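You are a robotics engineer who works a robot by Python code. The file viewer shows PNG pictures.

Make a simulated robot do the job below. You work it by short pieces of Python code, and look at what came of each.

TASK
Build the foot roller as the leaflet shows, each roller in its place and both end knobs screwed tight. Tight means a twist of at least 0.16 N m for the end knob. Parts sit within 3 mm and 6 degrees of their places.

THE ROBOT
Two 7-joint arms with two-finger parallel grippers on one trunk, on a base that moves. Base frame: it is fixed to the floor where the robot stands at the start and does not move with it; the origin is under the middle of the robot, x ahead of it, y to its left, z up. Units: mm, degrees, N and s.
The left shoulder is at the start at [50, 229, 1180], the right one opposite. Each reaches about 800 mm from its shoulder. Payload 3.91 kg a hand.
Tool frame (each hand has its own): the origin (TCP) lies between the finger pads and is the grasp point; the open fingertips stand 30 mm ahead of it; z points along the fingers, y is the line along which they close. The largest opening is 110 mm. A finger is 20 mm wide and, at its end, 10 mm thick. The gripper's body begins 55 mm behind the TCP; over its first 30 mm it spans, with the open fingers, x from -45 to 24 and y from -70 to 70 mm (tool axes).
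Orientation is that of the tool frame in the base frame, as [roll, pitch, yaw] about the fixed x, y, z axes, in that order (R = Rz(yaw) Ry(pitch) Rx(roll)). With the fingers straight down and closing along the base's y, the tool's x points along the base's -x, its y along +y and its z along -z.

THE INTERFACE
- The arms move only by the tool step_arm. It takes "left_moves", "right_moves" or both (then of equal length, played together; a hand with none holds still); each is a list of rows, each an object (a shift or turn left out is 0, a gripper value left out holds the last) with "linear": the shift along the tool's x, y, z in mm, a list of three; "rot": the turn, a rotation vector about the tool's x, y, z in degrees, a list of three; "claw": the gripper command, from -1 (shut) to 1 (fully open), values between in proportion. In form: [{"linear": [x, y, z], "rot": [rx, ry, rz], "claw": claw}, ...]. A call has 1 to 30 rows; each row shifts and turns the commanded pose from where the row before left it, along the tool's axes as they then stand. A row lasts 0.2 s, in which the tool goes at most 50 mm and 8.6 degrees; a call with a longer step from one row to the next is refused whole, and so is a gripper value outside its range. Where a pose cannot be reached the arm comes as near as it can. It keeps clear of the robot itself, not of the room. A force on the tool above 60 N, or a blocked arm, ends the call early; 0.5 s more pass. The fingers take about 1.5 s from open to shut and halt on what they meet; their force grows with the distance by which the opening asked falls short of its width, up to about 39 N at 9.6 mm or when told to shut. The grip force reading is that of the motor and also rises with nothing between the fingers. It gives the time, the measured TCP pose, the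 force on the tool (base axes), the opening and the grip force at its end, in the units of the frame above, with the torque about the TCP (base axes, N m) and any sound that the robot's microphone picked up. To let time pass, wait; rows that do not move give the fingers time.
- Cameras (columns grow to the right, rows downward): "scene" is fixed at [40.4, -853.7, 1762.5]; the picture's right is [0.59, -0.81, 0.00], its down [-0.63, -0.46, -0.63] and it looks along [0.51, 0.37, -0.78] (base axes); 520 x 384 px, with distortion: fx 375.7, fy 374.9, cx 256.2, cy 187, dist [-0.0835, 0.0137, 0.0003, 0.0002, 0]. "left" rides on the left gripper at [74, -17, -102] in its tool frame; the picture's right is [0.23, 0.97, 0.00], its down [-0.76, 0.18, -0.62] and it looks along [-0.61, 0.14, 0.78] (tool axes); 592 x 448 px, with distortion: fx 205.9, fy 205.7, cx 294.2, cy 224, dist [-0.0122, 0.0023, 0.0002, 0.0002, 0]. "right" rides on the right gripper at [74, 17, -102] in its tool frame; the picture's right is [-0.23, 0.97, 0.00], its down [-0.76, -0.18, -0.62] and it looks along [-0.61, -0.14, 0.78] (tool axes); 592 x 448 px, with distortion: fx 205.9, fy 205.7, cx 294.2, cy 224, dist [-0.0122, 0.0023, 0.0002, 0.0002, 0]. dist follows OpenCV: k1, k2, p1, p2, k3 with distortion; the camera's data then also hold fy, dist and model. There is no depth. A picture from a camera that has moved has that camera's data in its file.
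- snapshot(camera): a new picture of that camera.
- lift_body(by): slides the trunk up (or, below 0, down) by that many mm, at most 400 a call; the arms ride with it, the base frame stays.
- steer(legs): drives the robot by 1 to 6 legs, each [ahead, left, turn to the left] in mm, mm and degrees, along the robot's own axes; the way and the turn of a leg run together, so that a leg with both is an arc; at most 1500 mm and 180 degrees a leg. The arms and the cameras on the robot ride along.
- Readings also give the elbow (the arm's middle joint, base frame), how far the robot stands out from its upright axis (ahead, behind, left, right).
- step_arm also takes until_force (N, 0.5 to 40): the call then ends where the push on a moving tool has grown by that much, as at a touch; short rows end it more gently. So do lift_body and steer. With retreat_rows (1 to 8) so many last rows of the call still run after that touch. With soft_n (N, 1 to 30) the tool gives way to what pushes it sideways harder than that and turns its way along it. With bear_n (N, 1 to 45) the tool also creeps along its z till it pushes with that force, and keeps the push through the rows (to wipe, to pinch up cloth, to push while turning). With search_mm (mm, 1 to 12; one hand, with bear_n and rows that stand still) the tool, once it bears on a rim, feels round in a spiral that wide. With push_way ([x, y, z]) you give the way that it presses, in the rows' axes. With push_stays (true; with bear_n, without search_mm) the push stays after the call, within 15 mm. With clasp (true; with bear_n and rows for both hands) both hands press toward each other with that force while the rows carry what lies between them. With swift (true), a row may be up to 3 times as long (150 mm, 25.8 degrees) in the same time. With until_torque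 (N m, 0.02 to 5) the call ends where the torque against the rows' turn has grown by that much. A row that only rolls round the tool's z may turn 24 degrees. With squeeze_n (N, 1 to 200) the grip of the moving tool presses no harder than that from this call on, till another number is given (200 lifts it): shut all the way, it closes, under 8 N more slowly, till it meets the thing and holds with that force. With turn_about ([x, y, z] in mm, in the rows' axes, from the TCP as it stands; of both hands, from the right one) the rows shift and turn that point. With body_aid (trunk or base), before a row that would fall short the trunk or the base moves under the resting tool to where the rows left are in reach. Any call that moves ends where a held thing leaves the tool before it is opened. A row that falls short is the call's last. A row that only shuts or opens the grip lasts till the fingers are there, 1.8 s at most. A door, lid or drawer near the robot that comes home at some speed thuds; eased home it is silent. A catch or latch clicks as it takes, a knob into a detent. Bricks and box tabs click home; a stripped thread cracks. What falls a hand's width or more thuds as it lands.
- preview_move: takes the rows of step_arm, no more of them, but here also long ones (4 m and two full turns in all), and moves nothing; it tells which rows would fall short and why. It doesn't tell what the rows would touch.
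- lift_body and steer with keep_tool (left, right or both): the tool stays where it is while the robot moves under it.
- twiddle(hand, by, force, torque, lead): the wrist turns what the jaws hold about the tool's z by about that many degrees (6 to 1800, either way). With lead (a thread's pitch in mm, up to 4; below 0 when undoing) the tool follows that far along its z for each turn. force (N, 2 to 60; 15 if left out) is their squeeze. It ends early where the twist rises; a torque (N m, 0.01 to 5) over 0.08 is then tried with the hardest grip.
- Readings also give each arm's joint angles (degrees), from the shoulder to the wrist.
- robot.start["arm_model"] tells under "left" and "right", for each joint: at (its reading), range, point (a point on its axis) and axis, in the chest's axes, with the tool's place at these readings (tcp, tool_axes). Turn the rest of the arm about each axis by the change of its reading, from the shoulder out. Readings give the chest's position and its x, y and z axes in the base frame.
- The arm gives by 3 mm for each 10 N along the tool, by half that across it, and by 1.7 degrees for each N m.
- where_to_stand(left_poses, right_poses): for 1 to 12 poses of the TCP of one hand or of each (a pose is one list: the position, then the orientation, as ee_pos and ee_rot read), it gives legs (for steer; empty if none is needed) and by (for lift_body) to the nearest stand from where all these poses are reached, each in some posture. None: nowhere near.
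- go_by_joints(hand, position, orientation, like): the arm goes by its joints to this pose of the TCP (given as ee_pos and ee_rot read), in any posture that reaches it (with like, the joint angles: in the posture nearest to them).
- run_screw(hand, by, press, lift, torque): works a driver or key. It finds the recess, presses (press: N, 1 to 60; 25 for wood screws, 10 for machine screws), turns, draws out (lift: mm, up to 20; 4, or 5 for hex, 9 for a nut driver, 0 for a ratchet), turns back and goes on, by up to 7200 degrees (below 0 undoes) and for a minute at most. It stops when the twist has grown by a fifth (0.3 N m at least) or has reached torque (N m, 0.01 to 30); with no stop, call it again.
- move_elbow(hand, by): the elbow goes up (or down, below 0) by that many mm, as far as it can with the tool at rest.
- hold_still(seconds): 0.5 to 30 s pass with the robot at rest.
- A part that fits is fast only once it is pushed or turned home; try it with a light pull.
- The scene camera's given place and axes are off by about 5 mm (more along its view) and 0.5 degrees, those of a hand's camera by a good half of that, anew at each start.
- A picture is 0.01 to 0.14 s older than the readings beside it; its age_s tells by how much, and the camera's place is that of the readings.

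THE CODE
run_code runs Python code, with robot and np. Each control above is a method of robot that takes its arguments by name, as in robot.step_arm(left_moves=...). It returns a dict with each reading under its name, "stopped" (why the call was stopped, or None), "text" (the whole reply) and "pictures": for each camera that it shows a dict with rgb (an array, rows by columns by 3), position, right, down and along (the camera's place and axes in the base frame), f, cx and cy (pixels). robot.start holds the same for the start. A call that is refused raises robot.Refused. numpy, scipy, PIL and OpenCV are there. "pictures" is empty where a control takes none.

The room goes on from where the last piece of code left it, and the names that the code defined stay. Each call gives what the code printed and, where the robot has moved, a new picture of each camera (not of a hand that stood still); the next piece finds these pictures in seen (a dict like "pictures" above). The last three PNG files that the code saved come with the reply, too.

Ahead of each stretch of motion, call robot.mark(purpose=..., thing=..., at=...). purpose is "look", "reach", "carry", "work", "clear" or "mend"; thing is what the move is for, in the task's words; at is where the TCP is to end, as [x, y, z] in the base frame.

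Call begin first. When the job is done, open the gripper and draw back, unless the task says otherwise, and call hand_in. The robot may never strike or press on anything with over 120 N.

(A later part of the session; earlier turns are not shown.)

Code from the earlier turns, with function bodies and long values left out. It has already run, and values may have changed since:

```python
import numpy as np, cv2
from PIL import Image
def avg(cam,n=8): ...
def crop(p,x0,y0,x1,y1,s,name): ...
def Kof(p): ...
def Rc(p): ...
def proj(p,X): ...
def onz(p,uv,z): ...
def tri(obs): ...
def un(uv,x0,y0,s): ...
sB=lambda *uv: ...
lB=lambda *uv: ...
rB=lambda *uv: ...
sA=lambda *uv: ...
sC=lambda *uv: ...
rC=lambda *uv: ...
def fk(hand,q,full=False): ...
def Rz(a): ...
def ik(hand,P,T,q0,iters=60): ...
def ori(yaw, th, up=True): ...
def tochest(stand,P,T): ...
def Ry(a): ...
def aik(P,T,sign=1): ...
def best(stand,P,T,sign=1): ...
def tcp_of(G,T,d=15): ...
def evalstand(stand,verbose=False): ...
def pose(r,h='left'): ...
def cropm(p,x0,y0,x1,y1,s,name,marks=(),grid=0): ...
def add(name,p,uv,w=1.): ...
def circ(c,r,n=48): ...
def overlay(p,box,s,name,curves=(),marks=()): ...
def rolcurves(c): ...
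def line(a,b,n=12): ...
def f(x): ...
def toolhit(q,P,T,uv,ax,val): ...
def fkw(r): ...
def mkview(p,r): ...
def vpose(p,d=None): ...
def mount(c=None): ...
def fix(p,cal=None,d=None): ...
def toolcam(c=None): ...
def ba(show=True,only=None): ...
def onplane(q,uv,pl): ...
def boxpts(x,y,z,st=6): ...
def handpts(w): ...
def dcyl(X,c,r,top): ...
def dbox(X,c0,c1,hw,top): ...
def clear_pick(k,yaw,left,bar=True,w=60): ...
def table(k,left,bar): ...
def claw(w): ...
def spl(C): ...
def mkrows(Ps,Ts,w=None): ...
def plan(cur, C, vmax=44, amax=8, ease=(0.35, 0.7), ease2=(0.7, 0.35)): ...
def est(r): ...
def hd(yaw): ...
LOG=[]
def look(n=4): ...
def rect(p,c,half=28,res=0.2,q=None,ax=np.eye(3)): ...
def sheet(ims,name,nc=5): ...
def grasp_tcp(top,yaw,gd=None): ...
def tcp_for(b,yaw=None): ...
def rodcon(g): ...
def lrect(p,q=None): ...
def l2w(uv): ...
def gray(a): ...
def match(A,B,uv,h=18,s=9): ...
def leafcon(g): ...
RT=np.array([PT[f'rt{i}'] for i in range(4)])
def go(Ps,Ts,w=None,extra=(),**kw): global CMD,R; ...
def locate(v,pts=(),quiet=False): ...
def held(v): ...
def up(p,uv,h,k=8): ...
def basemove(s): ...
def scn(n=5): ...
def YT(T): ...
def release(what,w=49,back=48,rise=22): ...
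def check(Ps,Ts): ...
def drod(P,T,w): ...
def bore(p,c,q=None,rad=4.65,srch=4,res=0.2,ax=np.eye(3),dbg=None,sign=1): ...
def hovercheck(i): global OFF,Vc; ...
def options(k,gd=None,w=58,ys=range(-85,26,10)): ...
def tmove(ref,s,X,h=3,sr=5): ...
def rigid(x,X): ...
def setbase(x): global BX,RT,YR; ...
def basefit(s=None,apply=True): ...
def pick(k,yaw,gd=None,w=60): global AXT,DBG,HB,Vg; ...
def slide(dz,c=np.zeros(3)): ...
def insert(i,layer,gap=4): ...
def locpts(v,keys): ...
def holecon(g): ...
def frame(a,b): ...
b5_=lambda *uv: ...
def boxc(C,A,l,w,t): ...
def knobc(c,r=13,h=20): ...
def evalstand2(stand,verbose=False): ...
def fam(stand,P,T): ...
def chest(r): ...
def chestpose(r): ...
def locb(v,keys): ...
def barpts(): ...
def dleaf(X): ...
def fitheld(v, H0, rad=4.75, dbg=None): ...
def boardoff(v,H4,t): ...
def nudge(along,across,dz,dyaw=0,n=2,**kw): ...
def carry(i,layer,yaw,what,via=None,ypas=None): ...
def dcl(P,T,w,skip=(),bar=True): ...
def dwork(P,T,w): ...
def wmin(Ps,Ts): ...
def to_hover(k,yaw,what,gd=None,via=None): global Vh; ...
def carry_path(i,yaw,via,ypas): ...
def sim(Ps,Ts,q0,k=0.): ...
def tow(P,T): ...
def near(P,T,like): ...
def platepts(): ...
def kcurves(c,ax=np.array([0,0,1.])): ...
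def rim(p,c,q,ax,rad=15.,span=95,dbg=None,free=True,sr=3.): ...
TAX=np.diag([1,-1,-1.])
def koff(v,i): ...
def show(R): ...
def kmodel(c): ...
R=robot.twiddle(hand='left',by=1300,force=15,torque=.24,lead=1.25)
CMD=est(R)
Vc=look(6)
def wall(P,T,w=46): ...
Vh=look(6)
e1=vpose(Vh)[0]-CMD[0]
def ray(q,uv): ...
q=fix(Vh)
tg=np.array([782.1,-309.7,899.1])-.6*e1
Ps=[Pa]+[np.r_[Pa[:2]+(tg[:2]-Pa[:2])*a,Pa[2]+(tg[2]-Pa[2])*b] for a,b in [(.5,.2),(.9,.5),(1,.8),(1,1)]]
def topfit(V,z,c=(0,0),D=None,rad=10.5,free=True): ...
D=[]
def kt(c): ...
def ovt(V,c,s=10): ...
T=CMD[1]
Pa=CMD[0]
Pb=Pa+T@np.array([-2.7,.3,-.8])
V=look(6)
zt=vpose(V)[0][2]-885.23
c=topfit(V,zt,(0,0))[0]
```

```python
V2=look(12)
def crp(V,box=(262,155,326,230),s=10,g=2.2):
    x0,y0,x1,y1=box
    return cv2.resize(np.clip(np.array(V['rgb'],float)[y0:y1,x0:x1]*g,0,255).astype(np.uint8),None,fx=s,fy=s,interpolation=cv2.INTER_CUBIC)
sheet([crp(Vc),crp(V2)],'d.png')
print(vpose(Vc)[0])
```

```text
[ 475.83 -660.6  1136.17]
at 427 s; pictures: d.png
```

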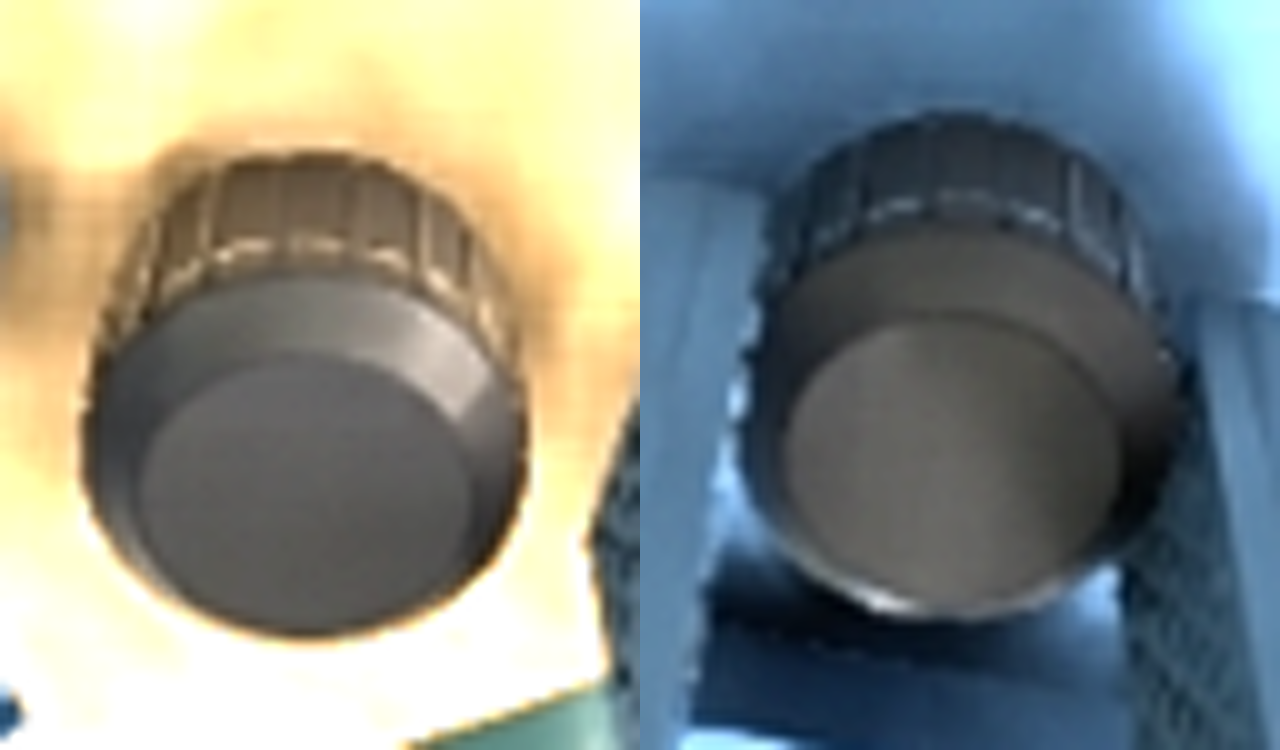

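```python
s=scn(8)
try: print(basefit(s,apply=False))
except Exception as e: print('basefit',e)
overlay(s,(270,185,400,345),7,'s.png',[circ(RT[3],3,12),circ(RT[1],3,12),circ(RT[2],3,12)]+kmodel(np.r_[RT[0,:2],1121]));
P0=CMD[0]; y0=-98.5; YK=45.
KBT=np.array([1.6,.3,35.5])
Tg=ori(YK,0); H=RT[3]+[0,0,40]-Tg@KBT
C=[[*P0,y0,0],[P0[0]-1,P0[1]-.5,920,y0,0],[P0[0]-14,P0[1]-8,955,y0+3,0],[715,-365,1040,-77,0],[600,-490,1145,-42,0],[490,-660,1192,0,0],[425,-780,1196,33,0],[*H,YK,0]]
Ps,Ts=plan(CMD,C,vmax=42,amax=8.2,ease=(.25,.5,.75),ease2=(.7,.35))
Q=sim(Ps,Ts,R['left_joint angles'])
for P,T,q in zip(Ps,Ts,Q):
    X=P+np.vstack([handpts(28),boxpts((55,100),(-35,5),(-130,-88)),boxpts((-15,15),(-15,15),(14,36))])@T.T
    print(P.round(1),round(np.degrees(np.arctan2(T[1,0],T[0,0])),1),'leaf',round(dleaf(X)),'wall',round(wall(P,T)),'knob',round(dcyl(X,RT[0],15,1121),1),'plate',round(min(dcyl(X,RT[i],48,1100) for i in range(4))),q.round(0))
print(robot.preview_move(left_moves=mkrows(Ps,Ts))['text'], wmin(Ps,Ts))
```

```text
basefit too many values to unpack (expected 2)
[ 783.8 -309.   900.5] -98.5 leaf 157 wall 11 knob 368.7 plate 336 [ 80.  58. -97.  31. -79.  78. -82. 227. 482. -32.]
[ 782.8 -309.5  910.7] -98.4 leaf 157 wall 12 knob 367.6 plate 335 [ 82.  60. -97.  33. -80.  79. -81. 222. 486. -27.]
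[ 777.7 -312.8  930.4] -97.2 leaf 153 wall 16 knob 363.0 plate 330 [ 85.  62. -98.  39. -82.  81. -76. 212. 494. -16.]
[ 765.6 -321.8  957.3] -93.7 leaf 142 wall 26 knob 351.9 plate 319 [ 90.  66. -98.  47. -84.  84. -67. 196. 503.  -4.]
[ 746.3 -338.   989.8] -87.5 leaf 124 wall 41 knob 334.5 plate 302 [ 95.  69. -98.  57. -87.  88. -55. 181. 511.   8.]
[ 725.2 -357.7 1019.2] -80.7 leaf 104 wall 58 knob 313.1 plate 280 [ 98.  70. -97.  65. -88.  92. -41. 173. 514.  16.]
[ 702.9 -380.  1045.7] -73.6 leaf 84 wall 72 knob 278.9 plate 246 [102.  70. -96.  71. -88.  96. -28. 170. 514.  22.]
[ 679.8 -404.2 1069.7] -66.4 leaf 71 wall 82 knob 243.7 plate 212 [104.  70. -95.  76. -87.  99. -15. 173. 513.  29.]
[ 656.4 -430.  1091.7] -59.0 leaf 71 wall 94 knob 209.8 plate 181 [106.  68. -94.  80. -86. 102.  -1. 181. 508.  36.]
[ 632.9 -457.4 1111.6] -51.5 leaf 82 wall 106 knob 178.7 plate 155 [108.  65. -93.  83. -84. 104.  12. 192. 501.  45.]
[ 609.5 -486.3 1129.3] -43.8 leaf 96 wall 120 knob 151.9 plate 135 [109.  61. -92.  85. -82. 106.  25. 207. 491.  54.]
[ 586.4 -516.8 1144.6] -35.8 leaf 104 wall 135 knob 127.9 plate 110 [110.  57. -92.  85. -80. 106.  39. 224. 478.  65.]
[ 564.2 -548.2 1157.3] -27.8 leaf 122 wall 152 knob 102.4 plate 74 [111.  52. -91.  85. -78. 107.  52. 243. 461.  75.]
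[ 542.9 -579.9 1167.5] -19.8 leaf 143 wall 169 knob 65.7 plate 48 [112.  47. -91.  83. -76. 107.  64. 261. 441.  85.]
[ 522.7 -611.5 1175.7] -11.7 leaf 162 wall 188 knob 36.8 plate 40 [113.  41. -91.  81. -75. 106.  75. 278. 417.  95.]
[ 503.4 -642.8 1182.1] -3.7 leaf 178 wall 204 knob 25.1 plate 46 [113.  35. -91.  77. -74. 106.  85. 294. 391. 104.]
[ 485.1 -673.6 1186.9] 4.4 leaf 191 wall 219 knob 29.9 plate 51 [113.  29. -92.  73. -73. 105.  95. 307. 363. 111.]
[ 467.5 -703.9 1190.3] 12.4 leaf 202 wall 235 knob 35.3 plate 54 [114.  23. -92.  68. -72. 105. 104. 318. 333. 117.]
[ 450.6 -733.5 1192.4] 20.5 leaf 213 wall 252 knob 54.8 plate 56 [114.  17. -93.  62. -72. 104. 112. 327. 300. 121.]
[ 434.3 -762.5 1193.1] 28.5 leaf 224 wall 271 knob 82.8 plate 57 [114.  10. -93.  55. -71. 104. 119. 333. 266. 122.]
[ 418.4 -790.6 1191.9] 36.6 leaf 233 wall 291 knob 112.9 plate 56 [113.   3. -94.  46. -71. 104. 125. 336. 228. 121.]
[ 407.5 -809.6 1189.8] 42.2 leaf 239 wall 306 knob 134.1 plate 54 [113.  -2. -95.  39. -71. 104. 129. 336. 199. 118.]
[ 402.1 -818.8 1188.2] 45.0 leaf 241 wall 311 knob 144.5 plate 52 [112.  -5. -95.  35. -71. 104. 131. 335. 183. 116.]
every row is in reach 476.4351946453559
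at 427 s; pictures: scene, s.png
```

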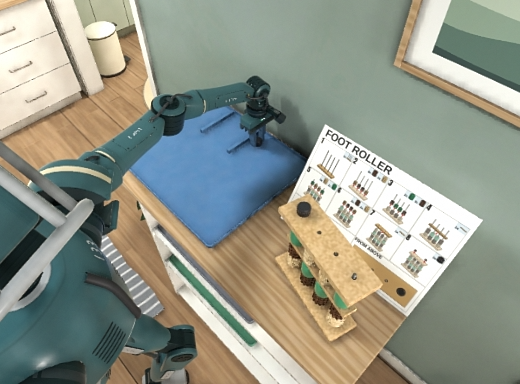

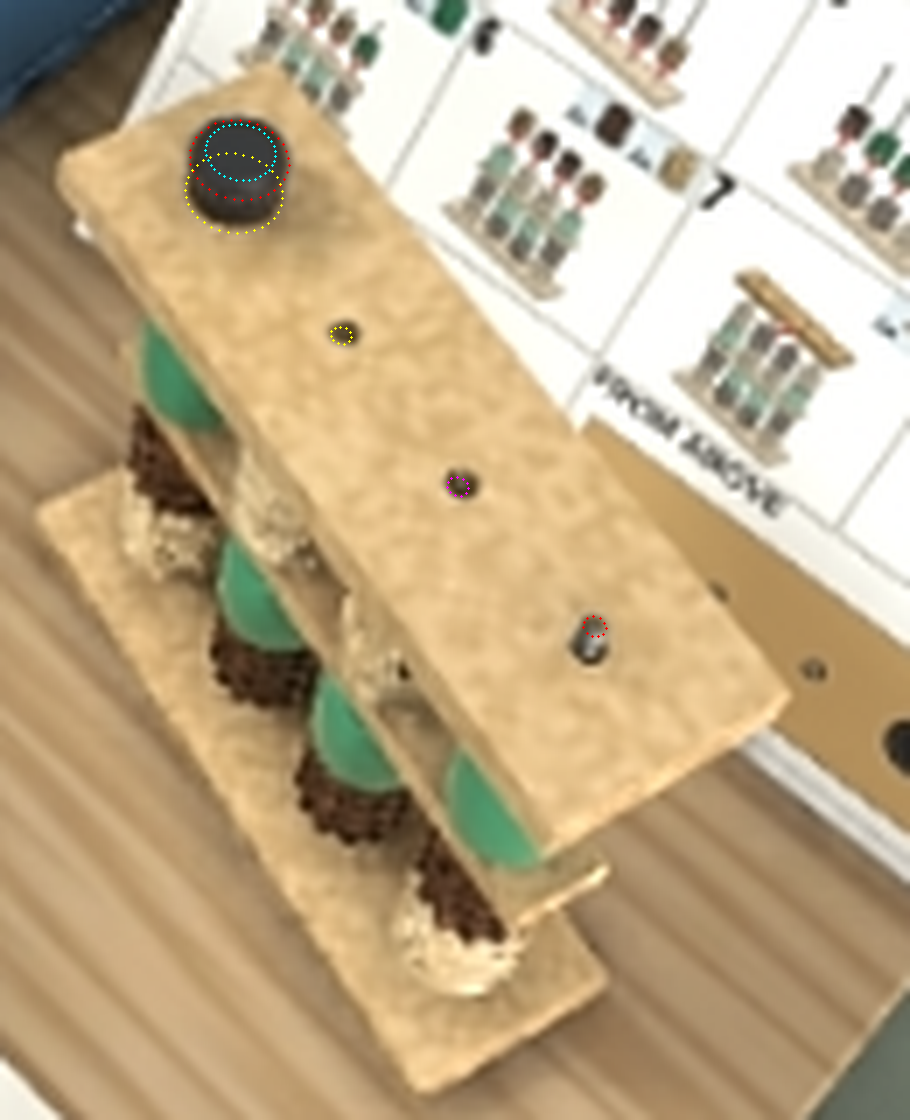

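```python
robot.mark(purpose='carry',thing='second end knob',at=[float(RT[3][0]),float(RT[3][1]),1143.])
go(Ps,Ts)
Vc1=Vc
Vc=look(8); locate(Vc); koff(Vc,3)
P,T=vpose(Vc)
overlay(Vc,(200,110,400,260),6,'o.png',[circ(RT[3],3,16),circ(np.r_[RT[3,:2],1100],4,16)]+kmodel(P+T@(KBT-[0,0,21])));
print(rim(Vc,[1.6,0,18.3],toolcam(),TAX,span=55,free=False,rad=14.9))
```

```text
t=431.4 n=22 stop=None tcp=[ 403.77 -817.4  1188.02] err=[ 1.67  1.38 -0.18] aerr=[-0.02  0.22  0.16] F=[-0.1, 0.1, -0.5] M=[0.0, 0.03, 0.01] w=28.0 g=38.9 q=[113.4, -4.6, -98.4, 34.5, -68.0, 103.5, 130.1] chest=1182.2
located 8 rms 0.11 d [ 2.13 -0.04 -0.6  -0.01 -0.04  0.01] -fk [ 2.48  0.33 -1.23]
knob bottom - tip [ 3.64  1.7  39.13] act-cmd [ 3.76  1.71 -0.86] tilt [-0.18 -0.03]
(array([ 2.46, -1.34, 18.3 ]), np.float64(14.889886790817012), np.float64(0.14062714543793078))
at 431 s; pictures: scene, left, o.png
```

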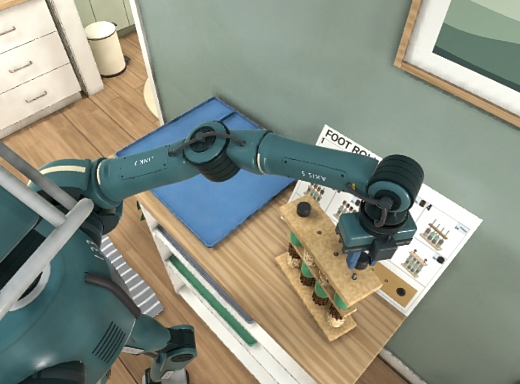

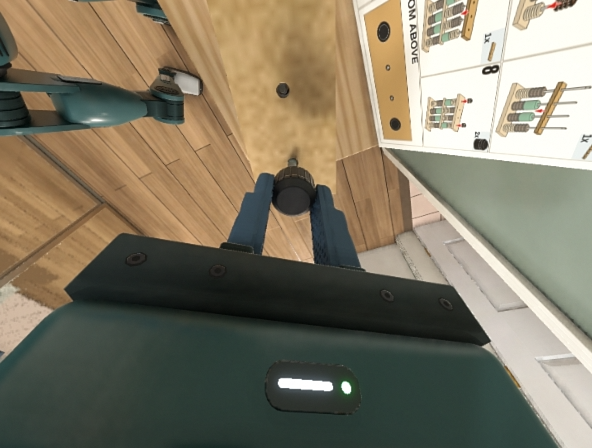

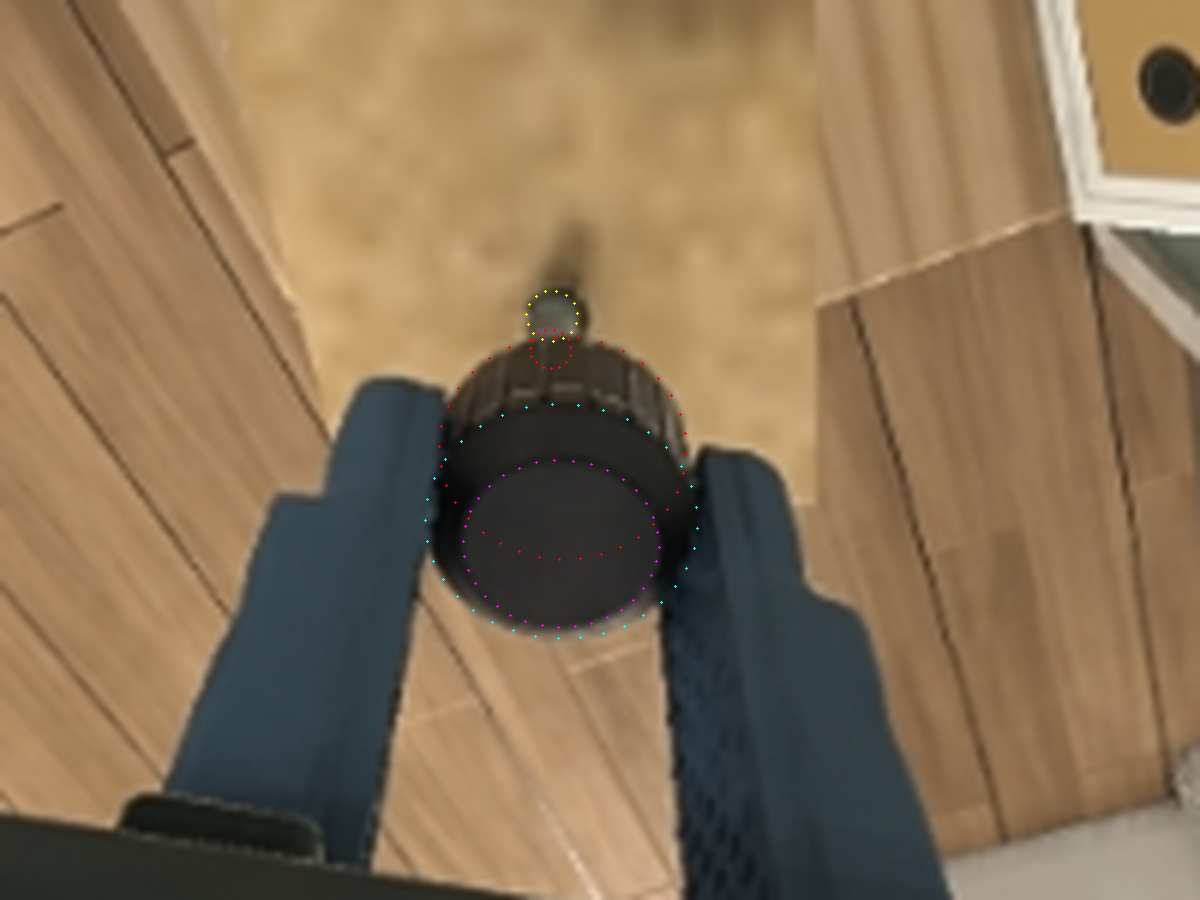

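```python
T=CMD[1]; Pa=CMD[0]; d=np.array([-2.6,-.7,-34.5])
Ps=[Pa]+[Pa+d*np.array([a,a,b]) for a,b in [(.5,.25),(.9,.6),(1,.88),(1,1)]]
check(Ps,[T]*5); go(Ps,[T]*5)
Vc=look(8); locate(Vc); koff(Vc,3)
P,T=vpose(Vc)
overlay(Vc,(200,60,400,260),5,'o.png',[circ(RT[2],3,16),circ(np.r_[RT[2,:2],1100],4,16)]+kmodel(P+T@(KBT-[0,0,21])));
```

```text
t=432.7 n=4 stop=None tcp=[ 401.36 -818.32 1155.24] err=[1.87 1.17 1.54] aerr=[-0.18  0.19  0.11] F=[0.3, -1.1, 0.7] M=[0.01, -0.01, 0.0] w=28.0 g=39.3 q=[111.0, -1.7, -99.0, 41.9, -68.7, 99.2, 133.8] chest=1182.2
located 5 rms 0.1 d [ 1.66  0.2  -0.52 -0.01 -0.02  0.02] -fk [ 2.09  0.64 -1.58]
knob bottom - tip [0.75 0.88 6.12] act-cmd [3.45 1.69 0.63] tilt [-0.17 -0.19]
at 433 s; pictures: scene, left, o.png
```

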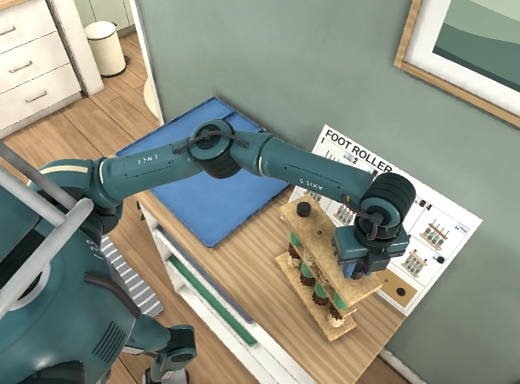

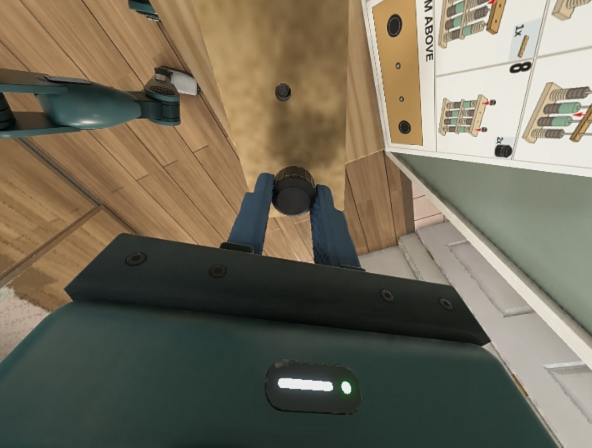

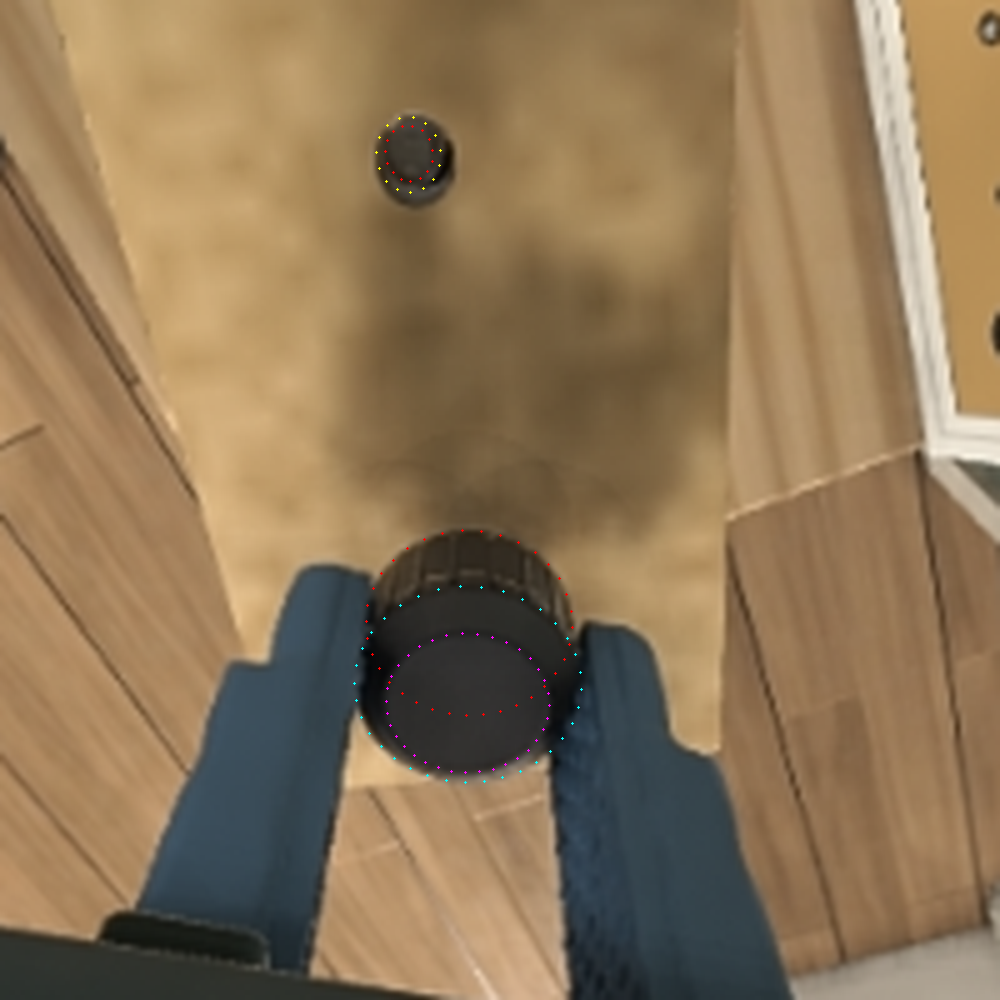

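```python
T=CMD[1]; Pa=CMD[0].copy(); Pcmd0=Pa.copy()
zs=[2,4]+list(np.arange(5,14.6,1.))
Ps=[Pa]+[Pa+np.array([-.3,-.3,0])*min(1,(k+1)/2)-[0,0,z] for k,z in enumerate(zs)]
check(Ps,[T]*len(Ps)); go(Ps,[T]*len(Ps),until_force=4)
show(R)
Vc=look(8); locate(Vc); koff(Vc,3)
P,T=vpose(Vc)
overlay(Vc,(200,60,400,260),5,'o.png',[circ(RT[2],3,16),circ(np.r_[RT[2,:2],1100],4,16)]+kmodel(P+T@(KBT-[0,0,21])));
```

```text
t=435.6 n=12 stop=stopped in row 12 (left hand): the force on the tool changed by as much as was asked; the commanded pose now lies on the row's line, as far along as the tool got tcp=[ 400.59 -819.32 1143.52] err=[1.39 0.46 3.82] aerr=[0.1  0.21 0.14] F=[2.8, -0.4, 0.3] M=[0.15, 0.06, 0.05] w=28.0 g=39.0 q=[110.0, -1.5, -99.4, 42.9, -69.0, 98.2, 134.4] chest=1182.1
   >> stopped in row 12 (left hand): the force on the tool changed by as much as was asked; the commanded pose now lies on the row's line, as far along as the tool got
time: 435.6
left_ee_pos: [401.0, -819.1, 1142.9]
left_ee_rot: [-179.8, 0.1, 45.1]
left_ft_force: [2.8, -0.4, 0.3]
left_ft_torque: [0.15, 0.06, 0.05]
left_width: 28.0
left_grip_force: 39.0
left_joint angles: [110.0, -1.5, -99.4, 42.9, -69.0, 98.2, 134.4]
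left_elbow: [380.2, -521.6, 1283.7]
left joints allow a turn about the tool's z of: [300.0, -40.0]
chest position: [-5.9, -424.8, 1182.1]
stopped in row 12 (left hand): the force on the tool changed by as much as was asked; the commanded pose now lies on the row's line, as far along as the tool got
located 5 rms 0.11 d [ 1.39  0.17 -1.03 -0.   -0.02  0.01] -fk [ 1.74  0.62 -1.69]
knob bottom - tip [-0.11  0.03 -6.04] act-cmd [ 1.52  0.5  -1.36] tilt [-0.19  0.1 ]
at 436 s; pictures: scene, left, o.png
```

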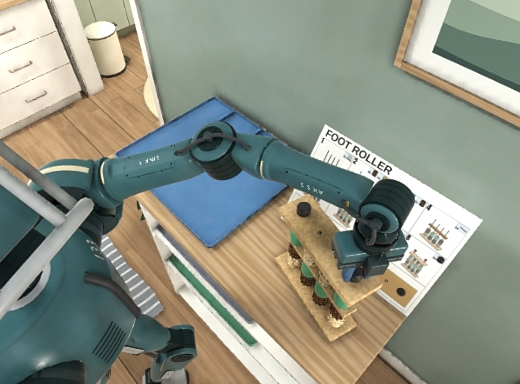

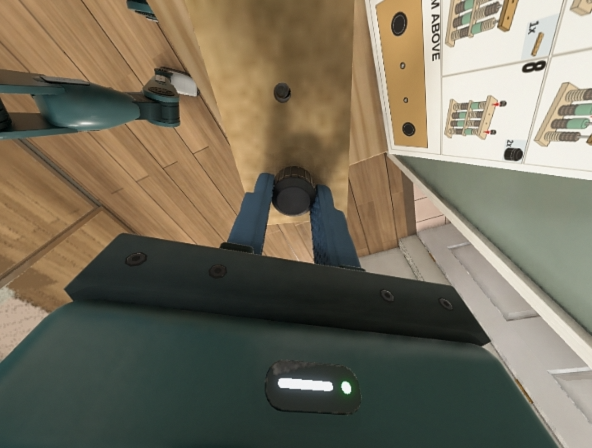

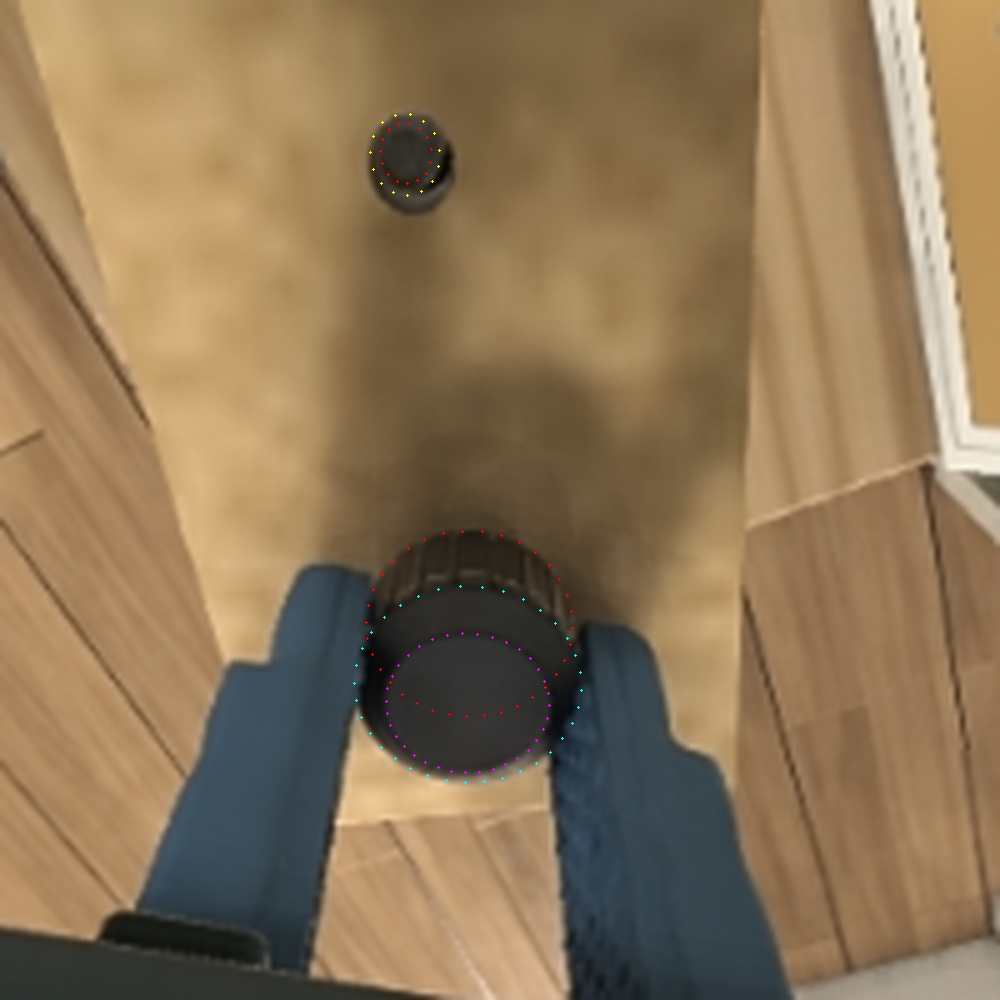

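```python
R=robot.hold_still(seconds=0.6); show(R)
for t,P,T,r in LOG[-16:]:
    print(t,r['left_ft_force'],r['left_ft_torque'],r.get('left_mean force'),r['left_ee_pos'],r['left_ee_rot'])
```

```text
time: 436.8
left_ee_pos: [401.0, -819.2, 1142.9]
left_ee_rot: [-179.7, 0.1, 45.3]
left_ft_force: [3.0, 3.9, 0.0]
left_mean force: [2.54, 1.93, 0.29]
left_ft_torque: [0.15, 0.06, 0.05]
left_width: 28.0
left_grip_force: 39.3
left_joint angles: [109.9, -1.8, -99.4, 42.4, -69.0, 98.4, 134.2]
left_elbow: [378.4, -528.5, 1278.2]
chest position: [-4.4, -424.8, 1181.5]
306.0 [0.3, 0.6, 0.2] [0.0, -0.02, 0.0] None [434.7, -749.7, 1116.8] [180.0, 0.2, -114.4]
307.5 [0.5, -0.6, 0.6] [-0.01, 0.04, 0.0] None [435.1, -749.9, 1159.1] [180.0, 0.2, -114.4]
311.9 [0.0, 0.6, -0.3] [0.01, 0.03, -0.01] None [527.9, -52.3, 941.9] [179.4, -0.1, -25.2]
313.4 [-0.5, -0.7, 0.1] [0.01, 0.01, 0.01] None [529.8, -50.9, 898.7] [179.9, -0.1, -24.8]
314.1 [-0.1, 0.2, -0.4] [0.0, 0.0, 0.03] [-0.04, -0.05, 0.06] [529.8, -51.0, 898.8] [179.9, -0.1, -24.8]
318.4 [0.2, -0.7, -0.6] [-0.01, 0.03, -0.01] None [474.3, -659.1, 1181.8] [179.8, 0.1, 62.0]
319.6 [0.2, 0.5, -0.6] [0.02, -0.01, 0.0] None [476.9, -660.3, 1153.8] [179.8, 0.1, 61.9]
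320.4 [-0.4, -0.6, -1.0] [-0.02, 0.03, 0.0] None [474.7, -660.2, 1150.7] [179.8, 0.2, 62.0]
322.7 [2.3, 1.9, 1.2] [0.01, 0.02, -0.01] None [474.5, -658.4, 1143.5] [179.8, -0.1, 62.1]
324.0 [0.5, -0.2, 0.4] [0.0, 0.0, 0.03] [0.6, 0.47, 0.34] [474.5, -658.4, 1143.5] [179.8, 0.0, 62.1]
423.1 [-0.1, -0.3, -0.9] [-0.03, 0.02, 0.0] None [778.3, -307.5, 945.6] [-180.0, 0.0, -98.5]
425.5 [-0.1, -0.1, 1.0] [0.01, -0.03, 0.05] None [780.1, -311.7, 898.8] [-179.9, 0.0, -98.2]
426.7 [-0.1, -0.2, -0.2] [0.0, 0.04, 0.02] [-0.17, 0.13, 0.13] [782.6, -308.2, 899.9] [-179.9, 0.0, -98.2]
431.4 [-0.1, 0.1, -0.5] [0.0, 0.03, 0.01] None [404.5, -817.4, 1187.0] [-179.9, 0.2, 45.2]
432.7 [0.3, -1.1, 0.7] [0.01, -0.01, 0.0] None [402.3, -818.1, 1154.0] [180.0, 0.3, 45.1]
435.6 [2.8, -0.4, 0.3] [0.15, 0.06, 0.05] None [401.0, -819.1, 1142.9] [-179.8, 0.1, 45.1]
at 437 s; pictures: scene
```

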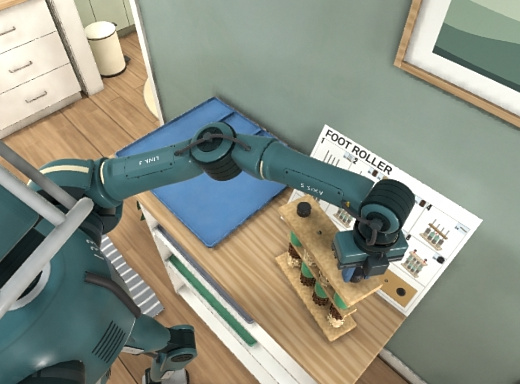

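```python
CMD=est(R); T=CMD[1]
robot.mark(purpose='work',thing='second end knob',at=[float(RT[3][0]),float(RT[3][1]),1137.])
ez=[float(a) for a in T.T@np.array([.45,.35,0])]; cax=[1.7,.1,0.]
def trial(ang):
    rows=[{'linear':ez,'rot':[0,0,ang[0]]}]+[{'rot':[0,0,a]} for a in ang[1:]]
    return robot.step_arm(left_moves=rows,bear_n=4,until_torque=.12,turn_about=cax)
try:
    R=trial([4,10,18]+[22]*10+[12])
except robot.Refused as e:
    print('refused:',e)
    R=trial([4]+[8.5]*28+[5])
show(R); CMD=est(R); print(CMD[0])
Vc=look(8)
P,T=vpose(Vc); print(P+T@KBT-RT[3], np.degrees(np.arctan2(T[1,0],T[0,0])))
Image.fromarray(ovt(Vc,KBT-[0,0,21])).save('o.png')
```

```text
time: 440.7
left_ee_pos: [403.7, -820.7, 1142.0]
left_ee_rot: [-179.8, 0.2, 141.2]
left_ft_force: [3.5, 2.9, 3.6]
left_ft_torque: [0.12, 0.01, 0.04]
left_width: 28.0
left_grip_force: 38.6
left_joint angles: [104.9, -0.9, -86.6, 43.1, -82.0, 102.7, -128.5]
left_elbow: [383.4, -523.1, 1262.4]
left joints allow a turn about the tool's z of: [40.0, -300.0]
chest position: [-4.5, -424.8, 1181.5]
[ 404.55 -820.07 1142.27]
[ 0.17 -0.82 -6.05] 141.18946016705902
at 441 s; pictures: scene, left, o.png
```

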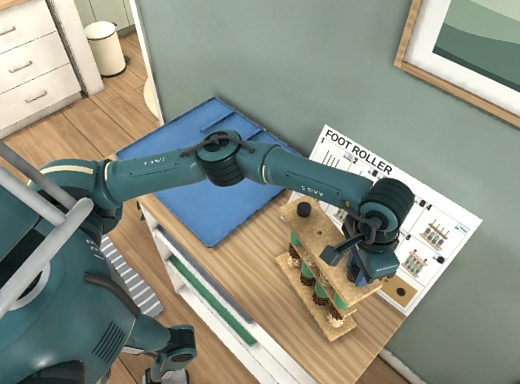

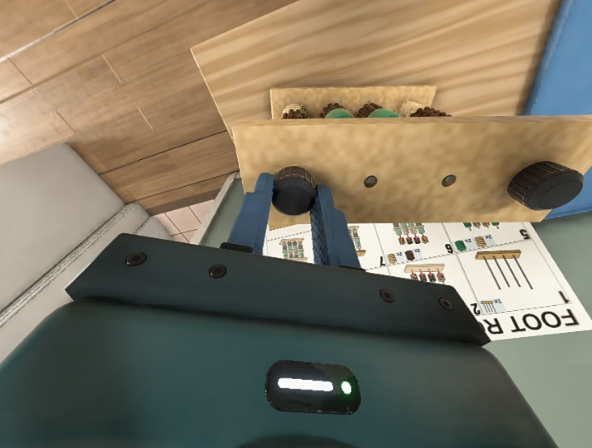

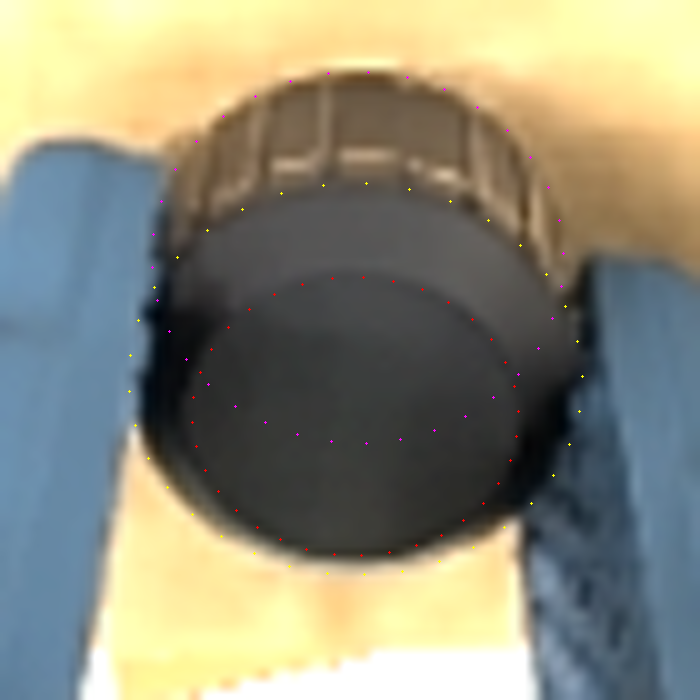

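```python
T=CMD[1]; sh=np.array([1.75,.1,0])+T.T@np.array([.45,.35,0])
rows=[{'claw':claw(38)},{'linear':[float(a) for a in sh],'rot':[0,0,-6]}]+[{'rot':[0,0,-a]} for a in [16]+[23]*6+[12]]
print(robot.preview_move(left_moves=rows)['text'])
R=robot.step_arm(left_moves=rows,until_torque=None) if False else robot.step_arm(left_moves=rows)
show(R); CMD=est(R); print(CMD[0])
Vc=look(8)
try: locate(Vc)
except Exception as e: print(e)
P,T=vpose(Vc); print(P-RT[3], np.degrees(np.arctan2(T[1,0],T[0,0])))
zt=P[2]-1127.; print(zt,topfit(Vc,zt,(0,0)),rim(Vc,[0,0,zt+3.8],toolcam(),TAX,span=80,free=False,rad=14.9))
Image.fromarray(ovt(Vc,[0,0,zt])).save('o.png')
```

```text
every row is in reach
time: 443.7
left_ee_pos: [401.5, -818.6, 1138.9]
left_ee_rot: [179.9, -0.1, -46.8]
left_ft_force: [0.0, -0.7, 0.0]
left_ft_torque: [0.02, -0.02, -0.01]
left_width: 38.1
left_grip_force: 0.1
left_joint angles: [106.6, -0.4, -91.5, 44.3, -77.1, 100.5, 43.9]
left_elbow: [386.8, -523.4, 1268.1]
left joints allow a turn about the tool's z of: [210.0, -130.0]
chest position: [-4.8, -425.3, 1181.5]
[ 402.44 -818.98 1139.37]
locate: too few
[-0.91 -0.46 26.79] -46.78520917229814
12.487723009451202 (array([-1.4 , -0.31, 12.49]), np.float64(9.993150041327914), np.float64(0.15446759654874995)) (array([-1.32, -0.3 , 16.29]), np.float64(14.888474976233612), np.float64(0.028714277770208695))
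at 444 s; pictures: scene, left, o.png
```

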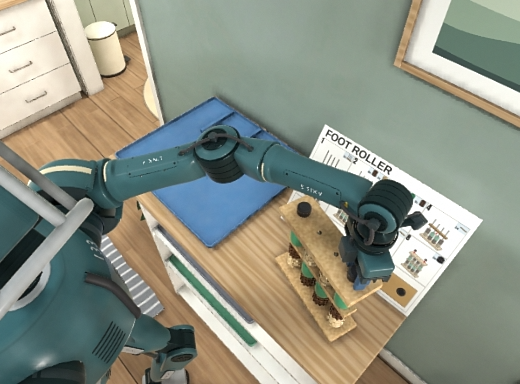

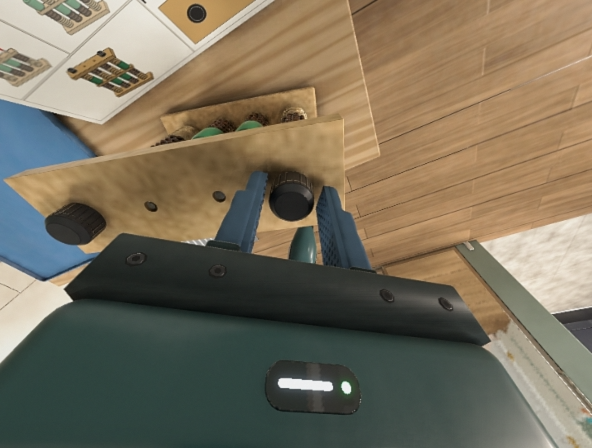

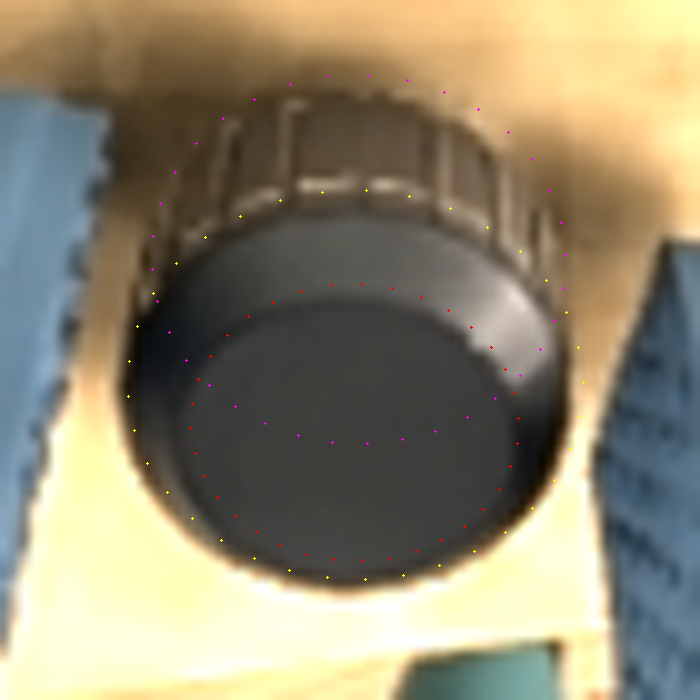

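```python
T=CMD[1]
R=robot.step_arm(left_moves=[{'linear':[float(a) for a in T.T@np.array([-.35,1.0,.5])]}])
R=robot.twiddle(hand='left',by=1800,force=15,torque=.24,lead=1.25); show(R); CMD=est(R); print(CMD[0])
Vc=look(8); P,T=vpose(Vc); print(P-RT[3], np.degrees(np.arctan2(T[1,0],T[0,0])))
Image.fromarray(ovt(Vc,[0,0,13.])).save('o.png')
```

```text
time: 503.8
left_ee_pos: [402.1, -819.0, 1136.7]
left_ee_rot: [178.9, 0.0, 123.5]
left_ft_force: [-0.9, -0.2, 0.3]
left_mean force: [-0.12, 0.27, -0.12]
left_ft_torque: [0.0, 0.01, 0.0]
left_width: 44.8
left_grip_force: 0.0
left_joint angles: [103.3, -0.9, -83.7, 44.2, -85.7, 104.2, -145.2]
left_elbow: [386.1, -528.3, 1252.8]
chest position: [-4.7, -425.3, 1181.5]
fingers rolled: 1090.0
strokes: 7
[ 402.84 -818.79 1137.38]
[-0.49 -0.6  24.46] 123.53488464904402
at 504 s; pictures: scene, left, o.png
```

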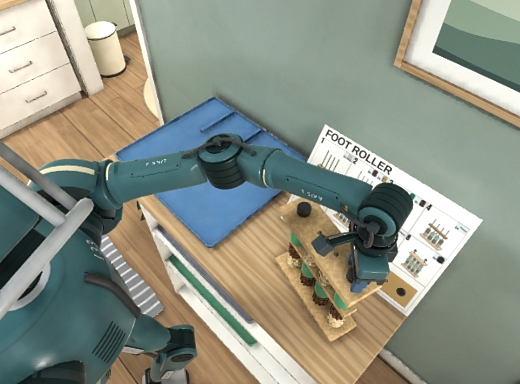

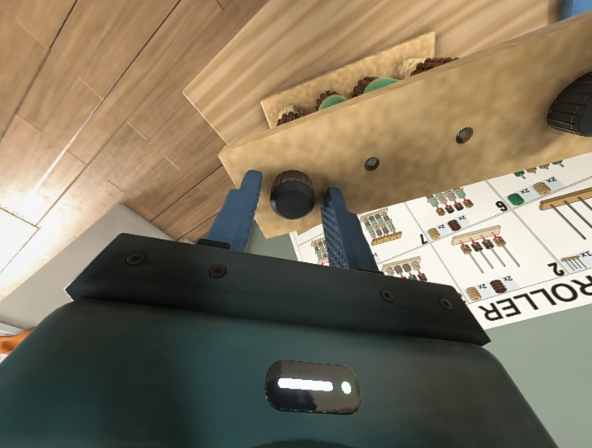

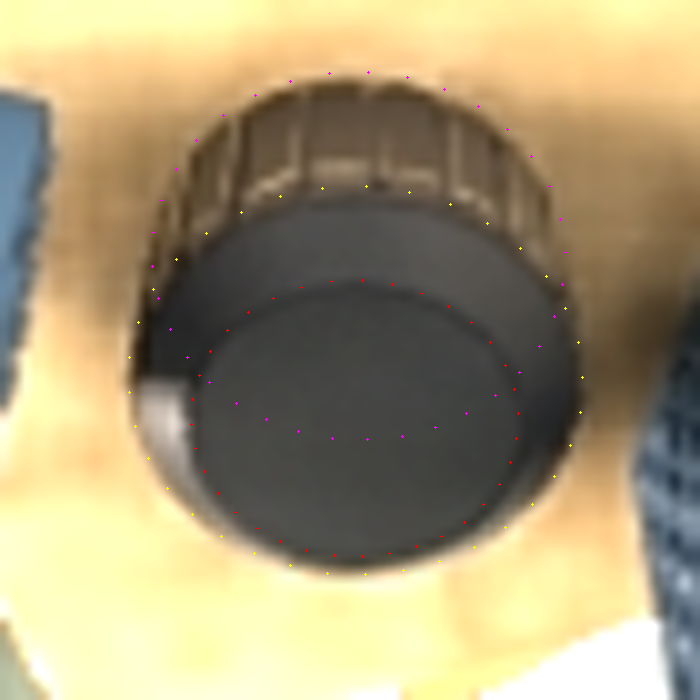

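```python
R=robot.twiddle(hand='left',by=720,force=15,torque=.24,lead=1.25); show(R); CMD=est(R); print(CMD[0])
Vc=look(8); P,T=vpose(Vc); print(P-RT[3], np.degrees(np.arctan2(T[1,0],T[0,0])))
Image.fromarray(ovt(Vc,[0,0,14.])).save('o.png')
```

```text
time: 526.7
left_ee_pos: [402.3, -818.8, 1136.3]
left_ee_rot: [-179.9, 0.6, -132.3]
left_ft_force: [0.3, -0.5, -0.3]
left_mean force: [-0.11, 0.03, -0.01]
left_ft_torque: [0.03, -0.01, -0.02]
left_width: 45.1
left_grip_force: 0.0
left_joint angles: [103.8, -0.6, -85.3, 44.4, -83.9, 103.4, -41.1]
left_elbow: [386.4, -526.1, 1257.5]
chest position: [-4.7, -425.3, 1181.5]
fingers rolled: 84.0
strokes: 3
stopped: the twist at the wrist rose to the torque asked for
[ 403.15 -818.43 1136.49]
[-0.25 -0.34 23.81] -132.29061316150654
at 527 s; pictures: scene, left, o.png
```

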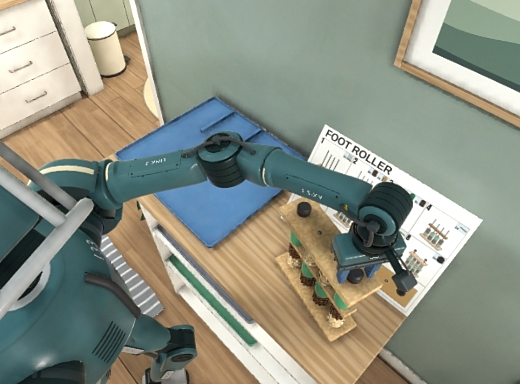

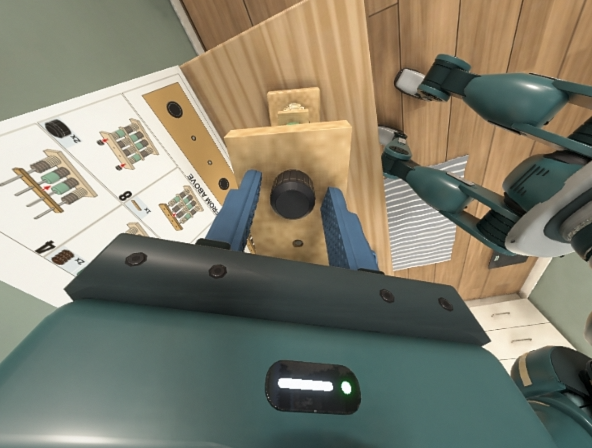

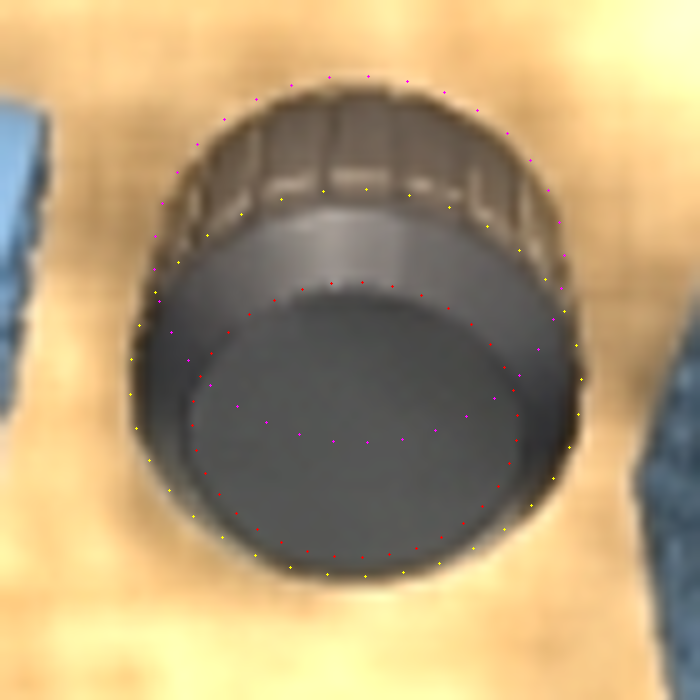

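```python
P0=CMD[0]; y0=np.degrees(np.arctan2(CMD[1][1,0],CMD[1][0,0]))
C=[[*P0,y0,0],[P0[0],P0[1],1150,y0,0],[P0[0]-.5,P0[1]+.5,1164,y0,0],[P0[0]-12,P0[1]+12,1184,y0-1,0],[345,-755,1200,y0-6,0],[285,-700,1205,y0-12,0]]
Ps,Ts=plan(CMD,C,vmax=40,ease=(.22,.36,.5,.75),ease2=(.7,.35))
print(np.array(Ps),wmin(Ps,Ts)); check(Ps,Ts)
robot.mark(purpose='clear',thing='foot roller',at=[285.,-700.,1205.])
n=len(Ps)-1
go(Ps,Ts,w=list(np.interp(np.arange(n),[0,1,n-1],[46,52,110])))
s=scn(10); Vf=look(10)
Image.fromarray(cv2.resize(np.clip(s['rgb'],0,255).astype(np.uint8)[180:350,265:400],None,fx=6,fy=6,interpolation=cv2.INTER_CUBIC)).save('s.png')
Image.fromarray(cv2.resize(np.clip(Vf['rgb'],0,255).astype(np.uint8),None,fx=2.4,fy=2.4,interpolation=cv2.INTER_CUBIC)).save('o.png')
```

```text
[[ 403.15 -818.43 1136.49]
 [ 403.1  -818.38 1144.04]
 [ 402.4  -817.69 1156.33]
 [ 397.32 -812.53 1171.6 ]
 [ 382.25 -796.29 1184.27]
 [ 359.76 -772.1  1193.34]
 [ 335.9  -748.07 1198.75]
 [ 311.31 -724.45 1202.36]
 [ 293.81 -708.11 1204.22]
 [ 285.   -700.   1205.  ]] 464.81140911861166
t=529.0 n=9 stop=None tcp=[ 287.44 -697.59 1206.72] err=[2.44 2.41 1.72] aerr=[-0.14  0.02 -0.11] F=[-0.1, 0.4, -0.7] M=[0.02, 0.02, 0.02] w=109.6 g=0.1 q=[118.6, 15.8, -86.2, 89.0, -62.3, 101.3, -22.5] chest=1181.7
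at 529 s; pictures: scene, left, s.png, o.png
```

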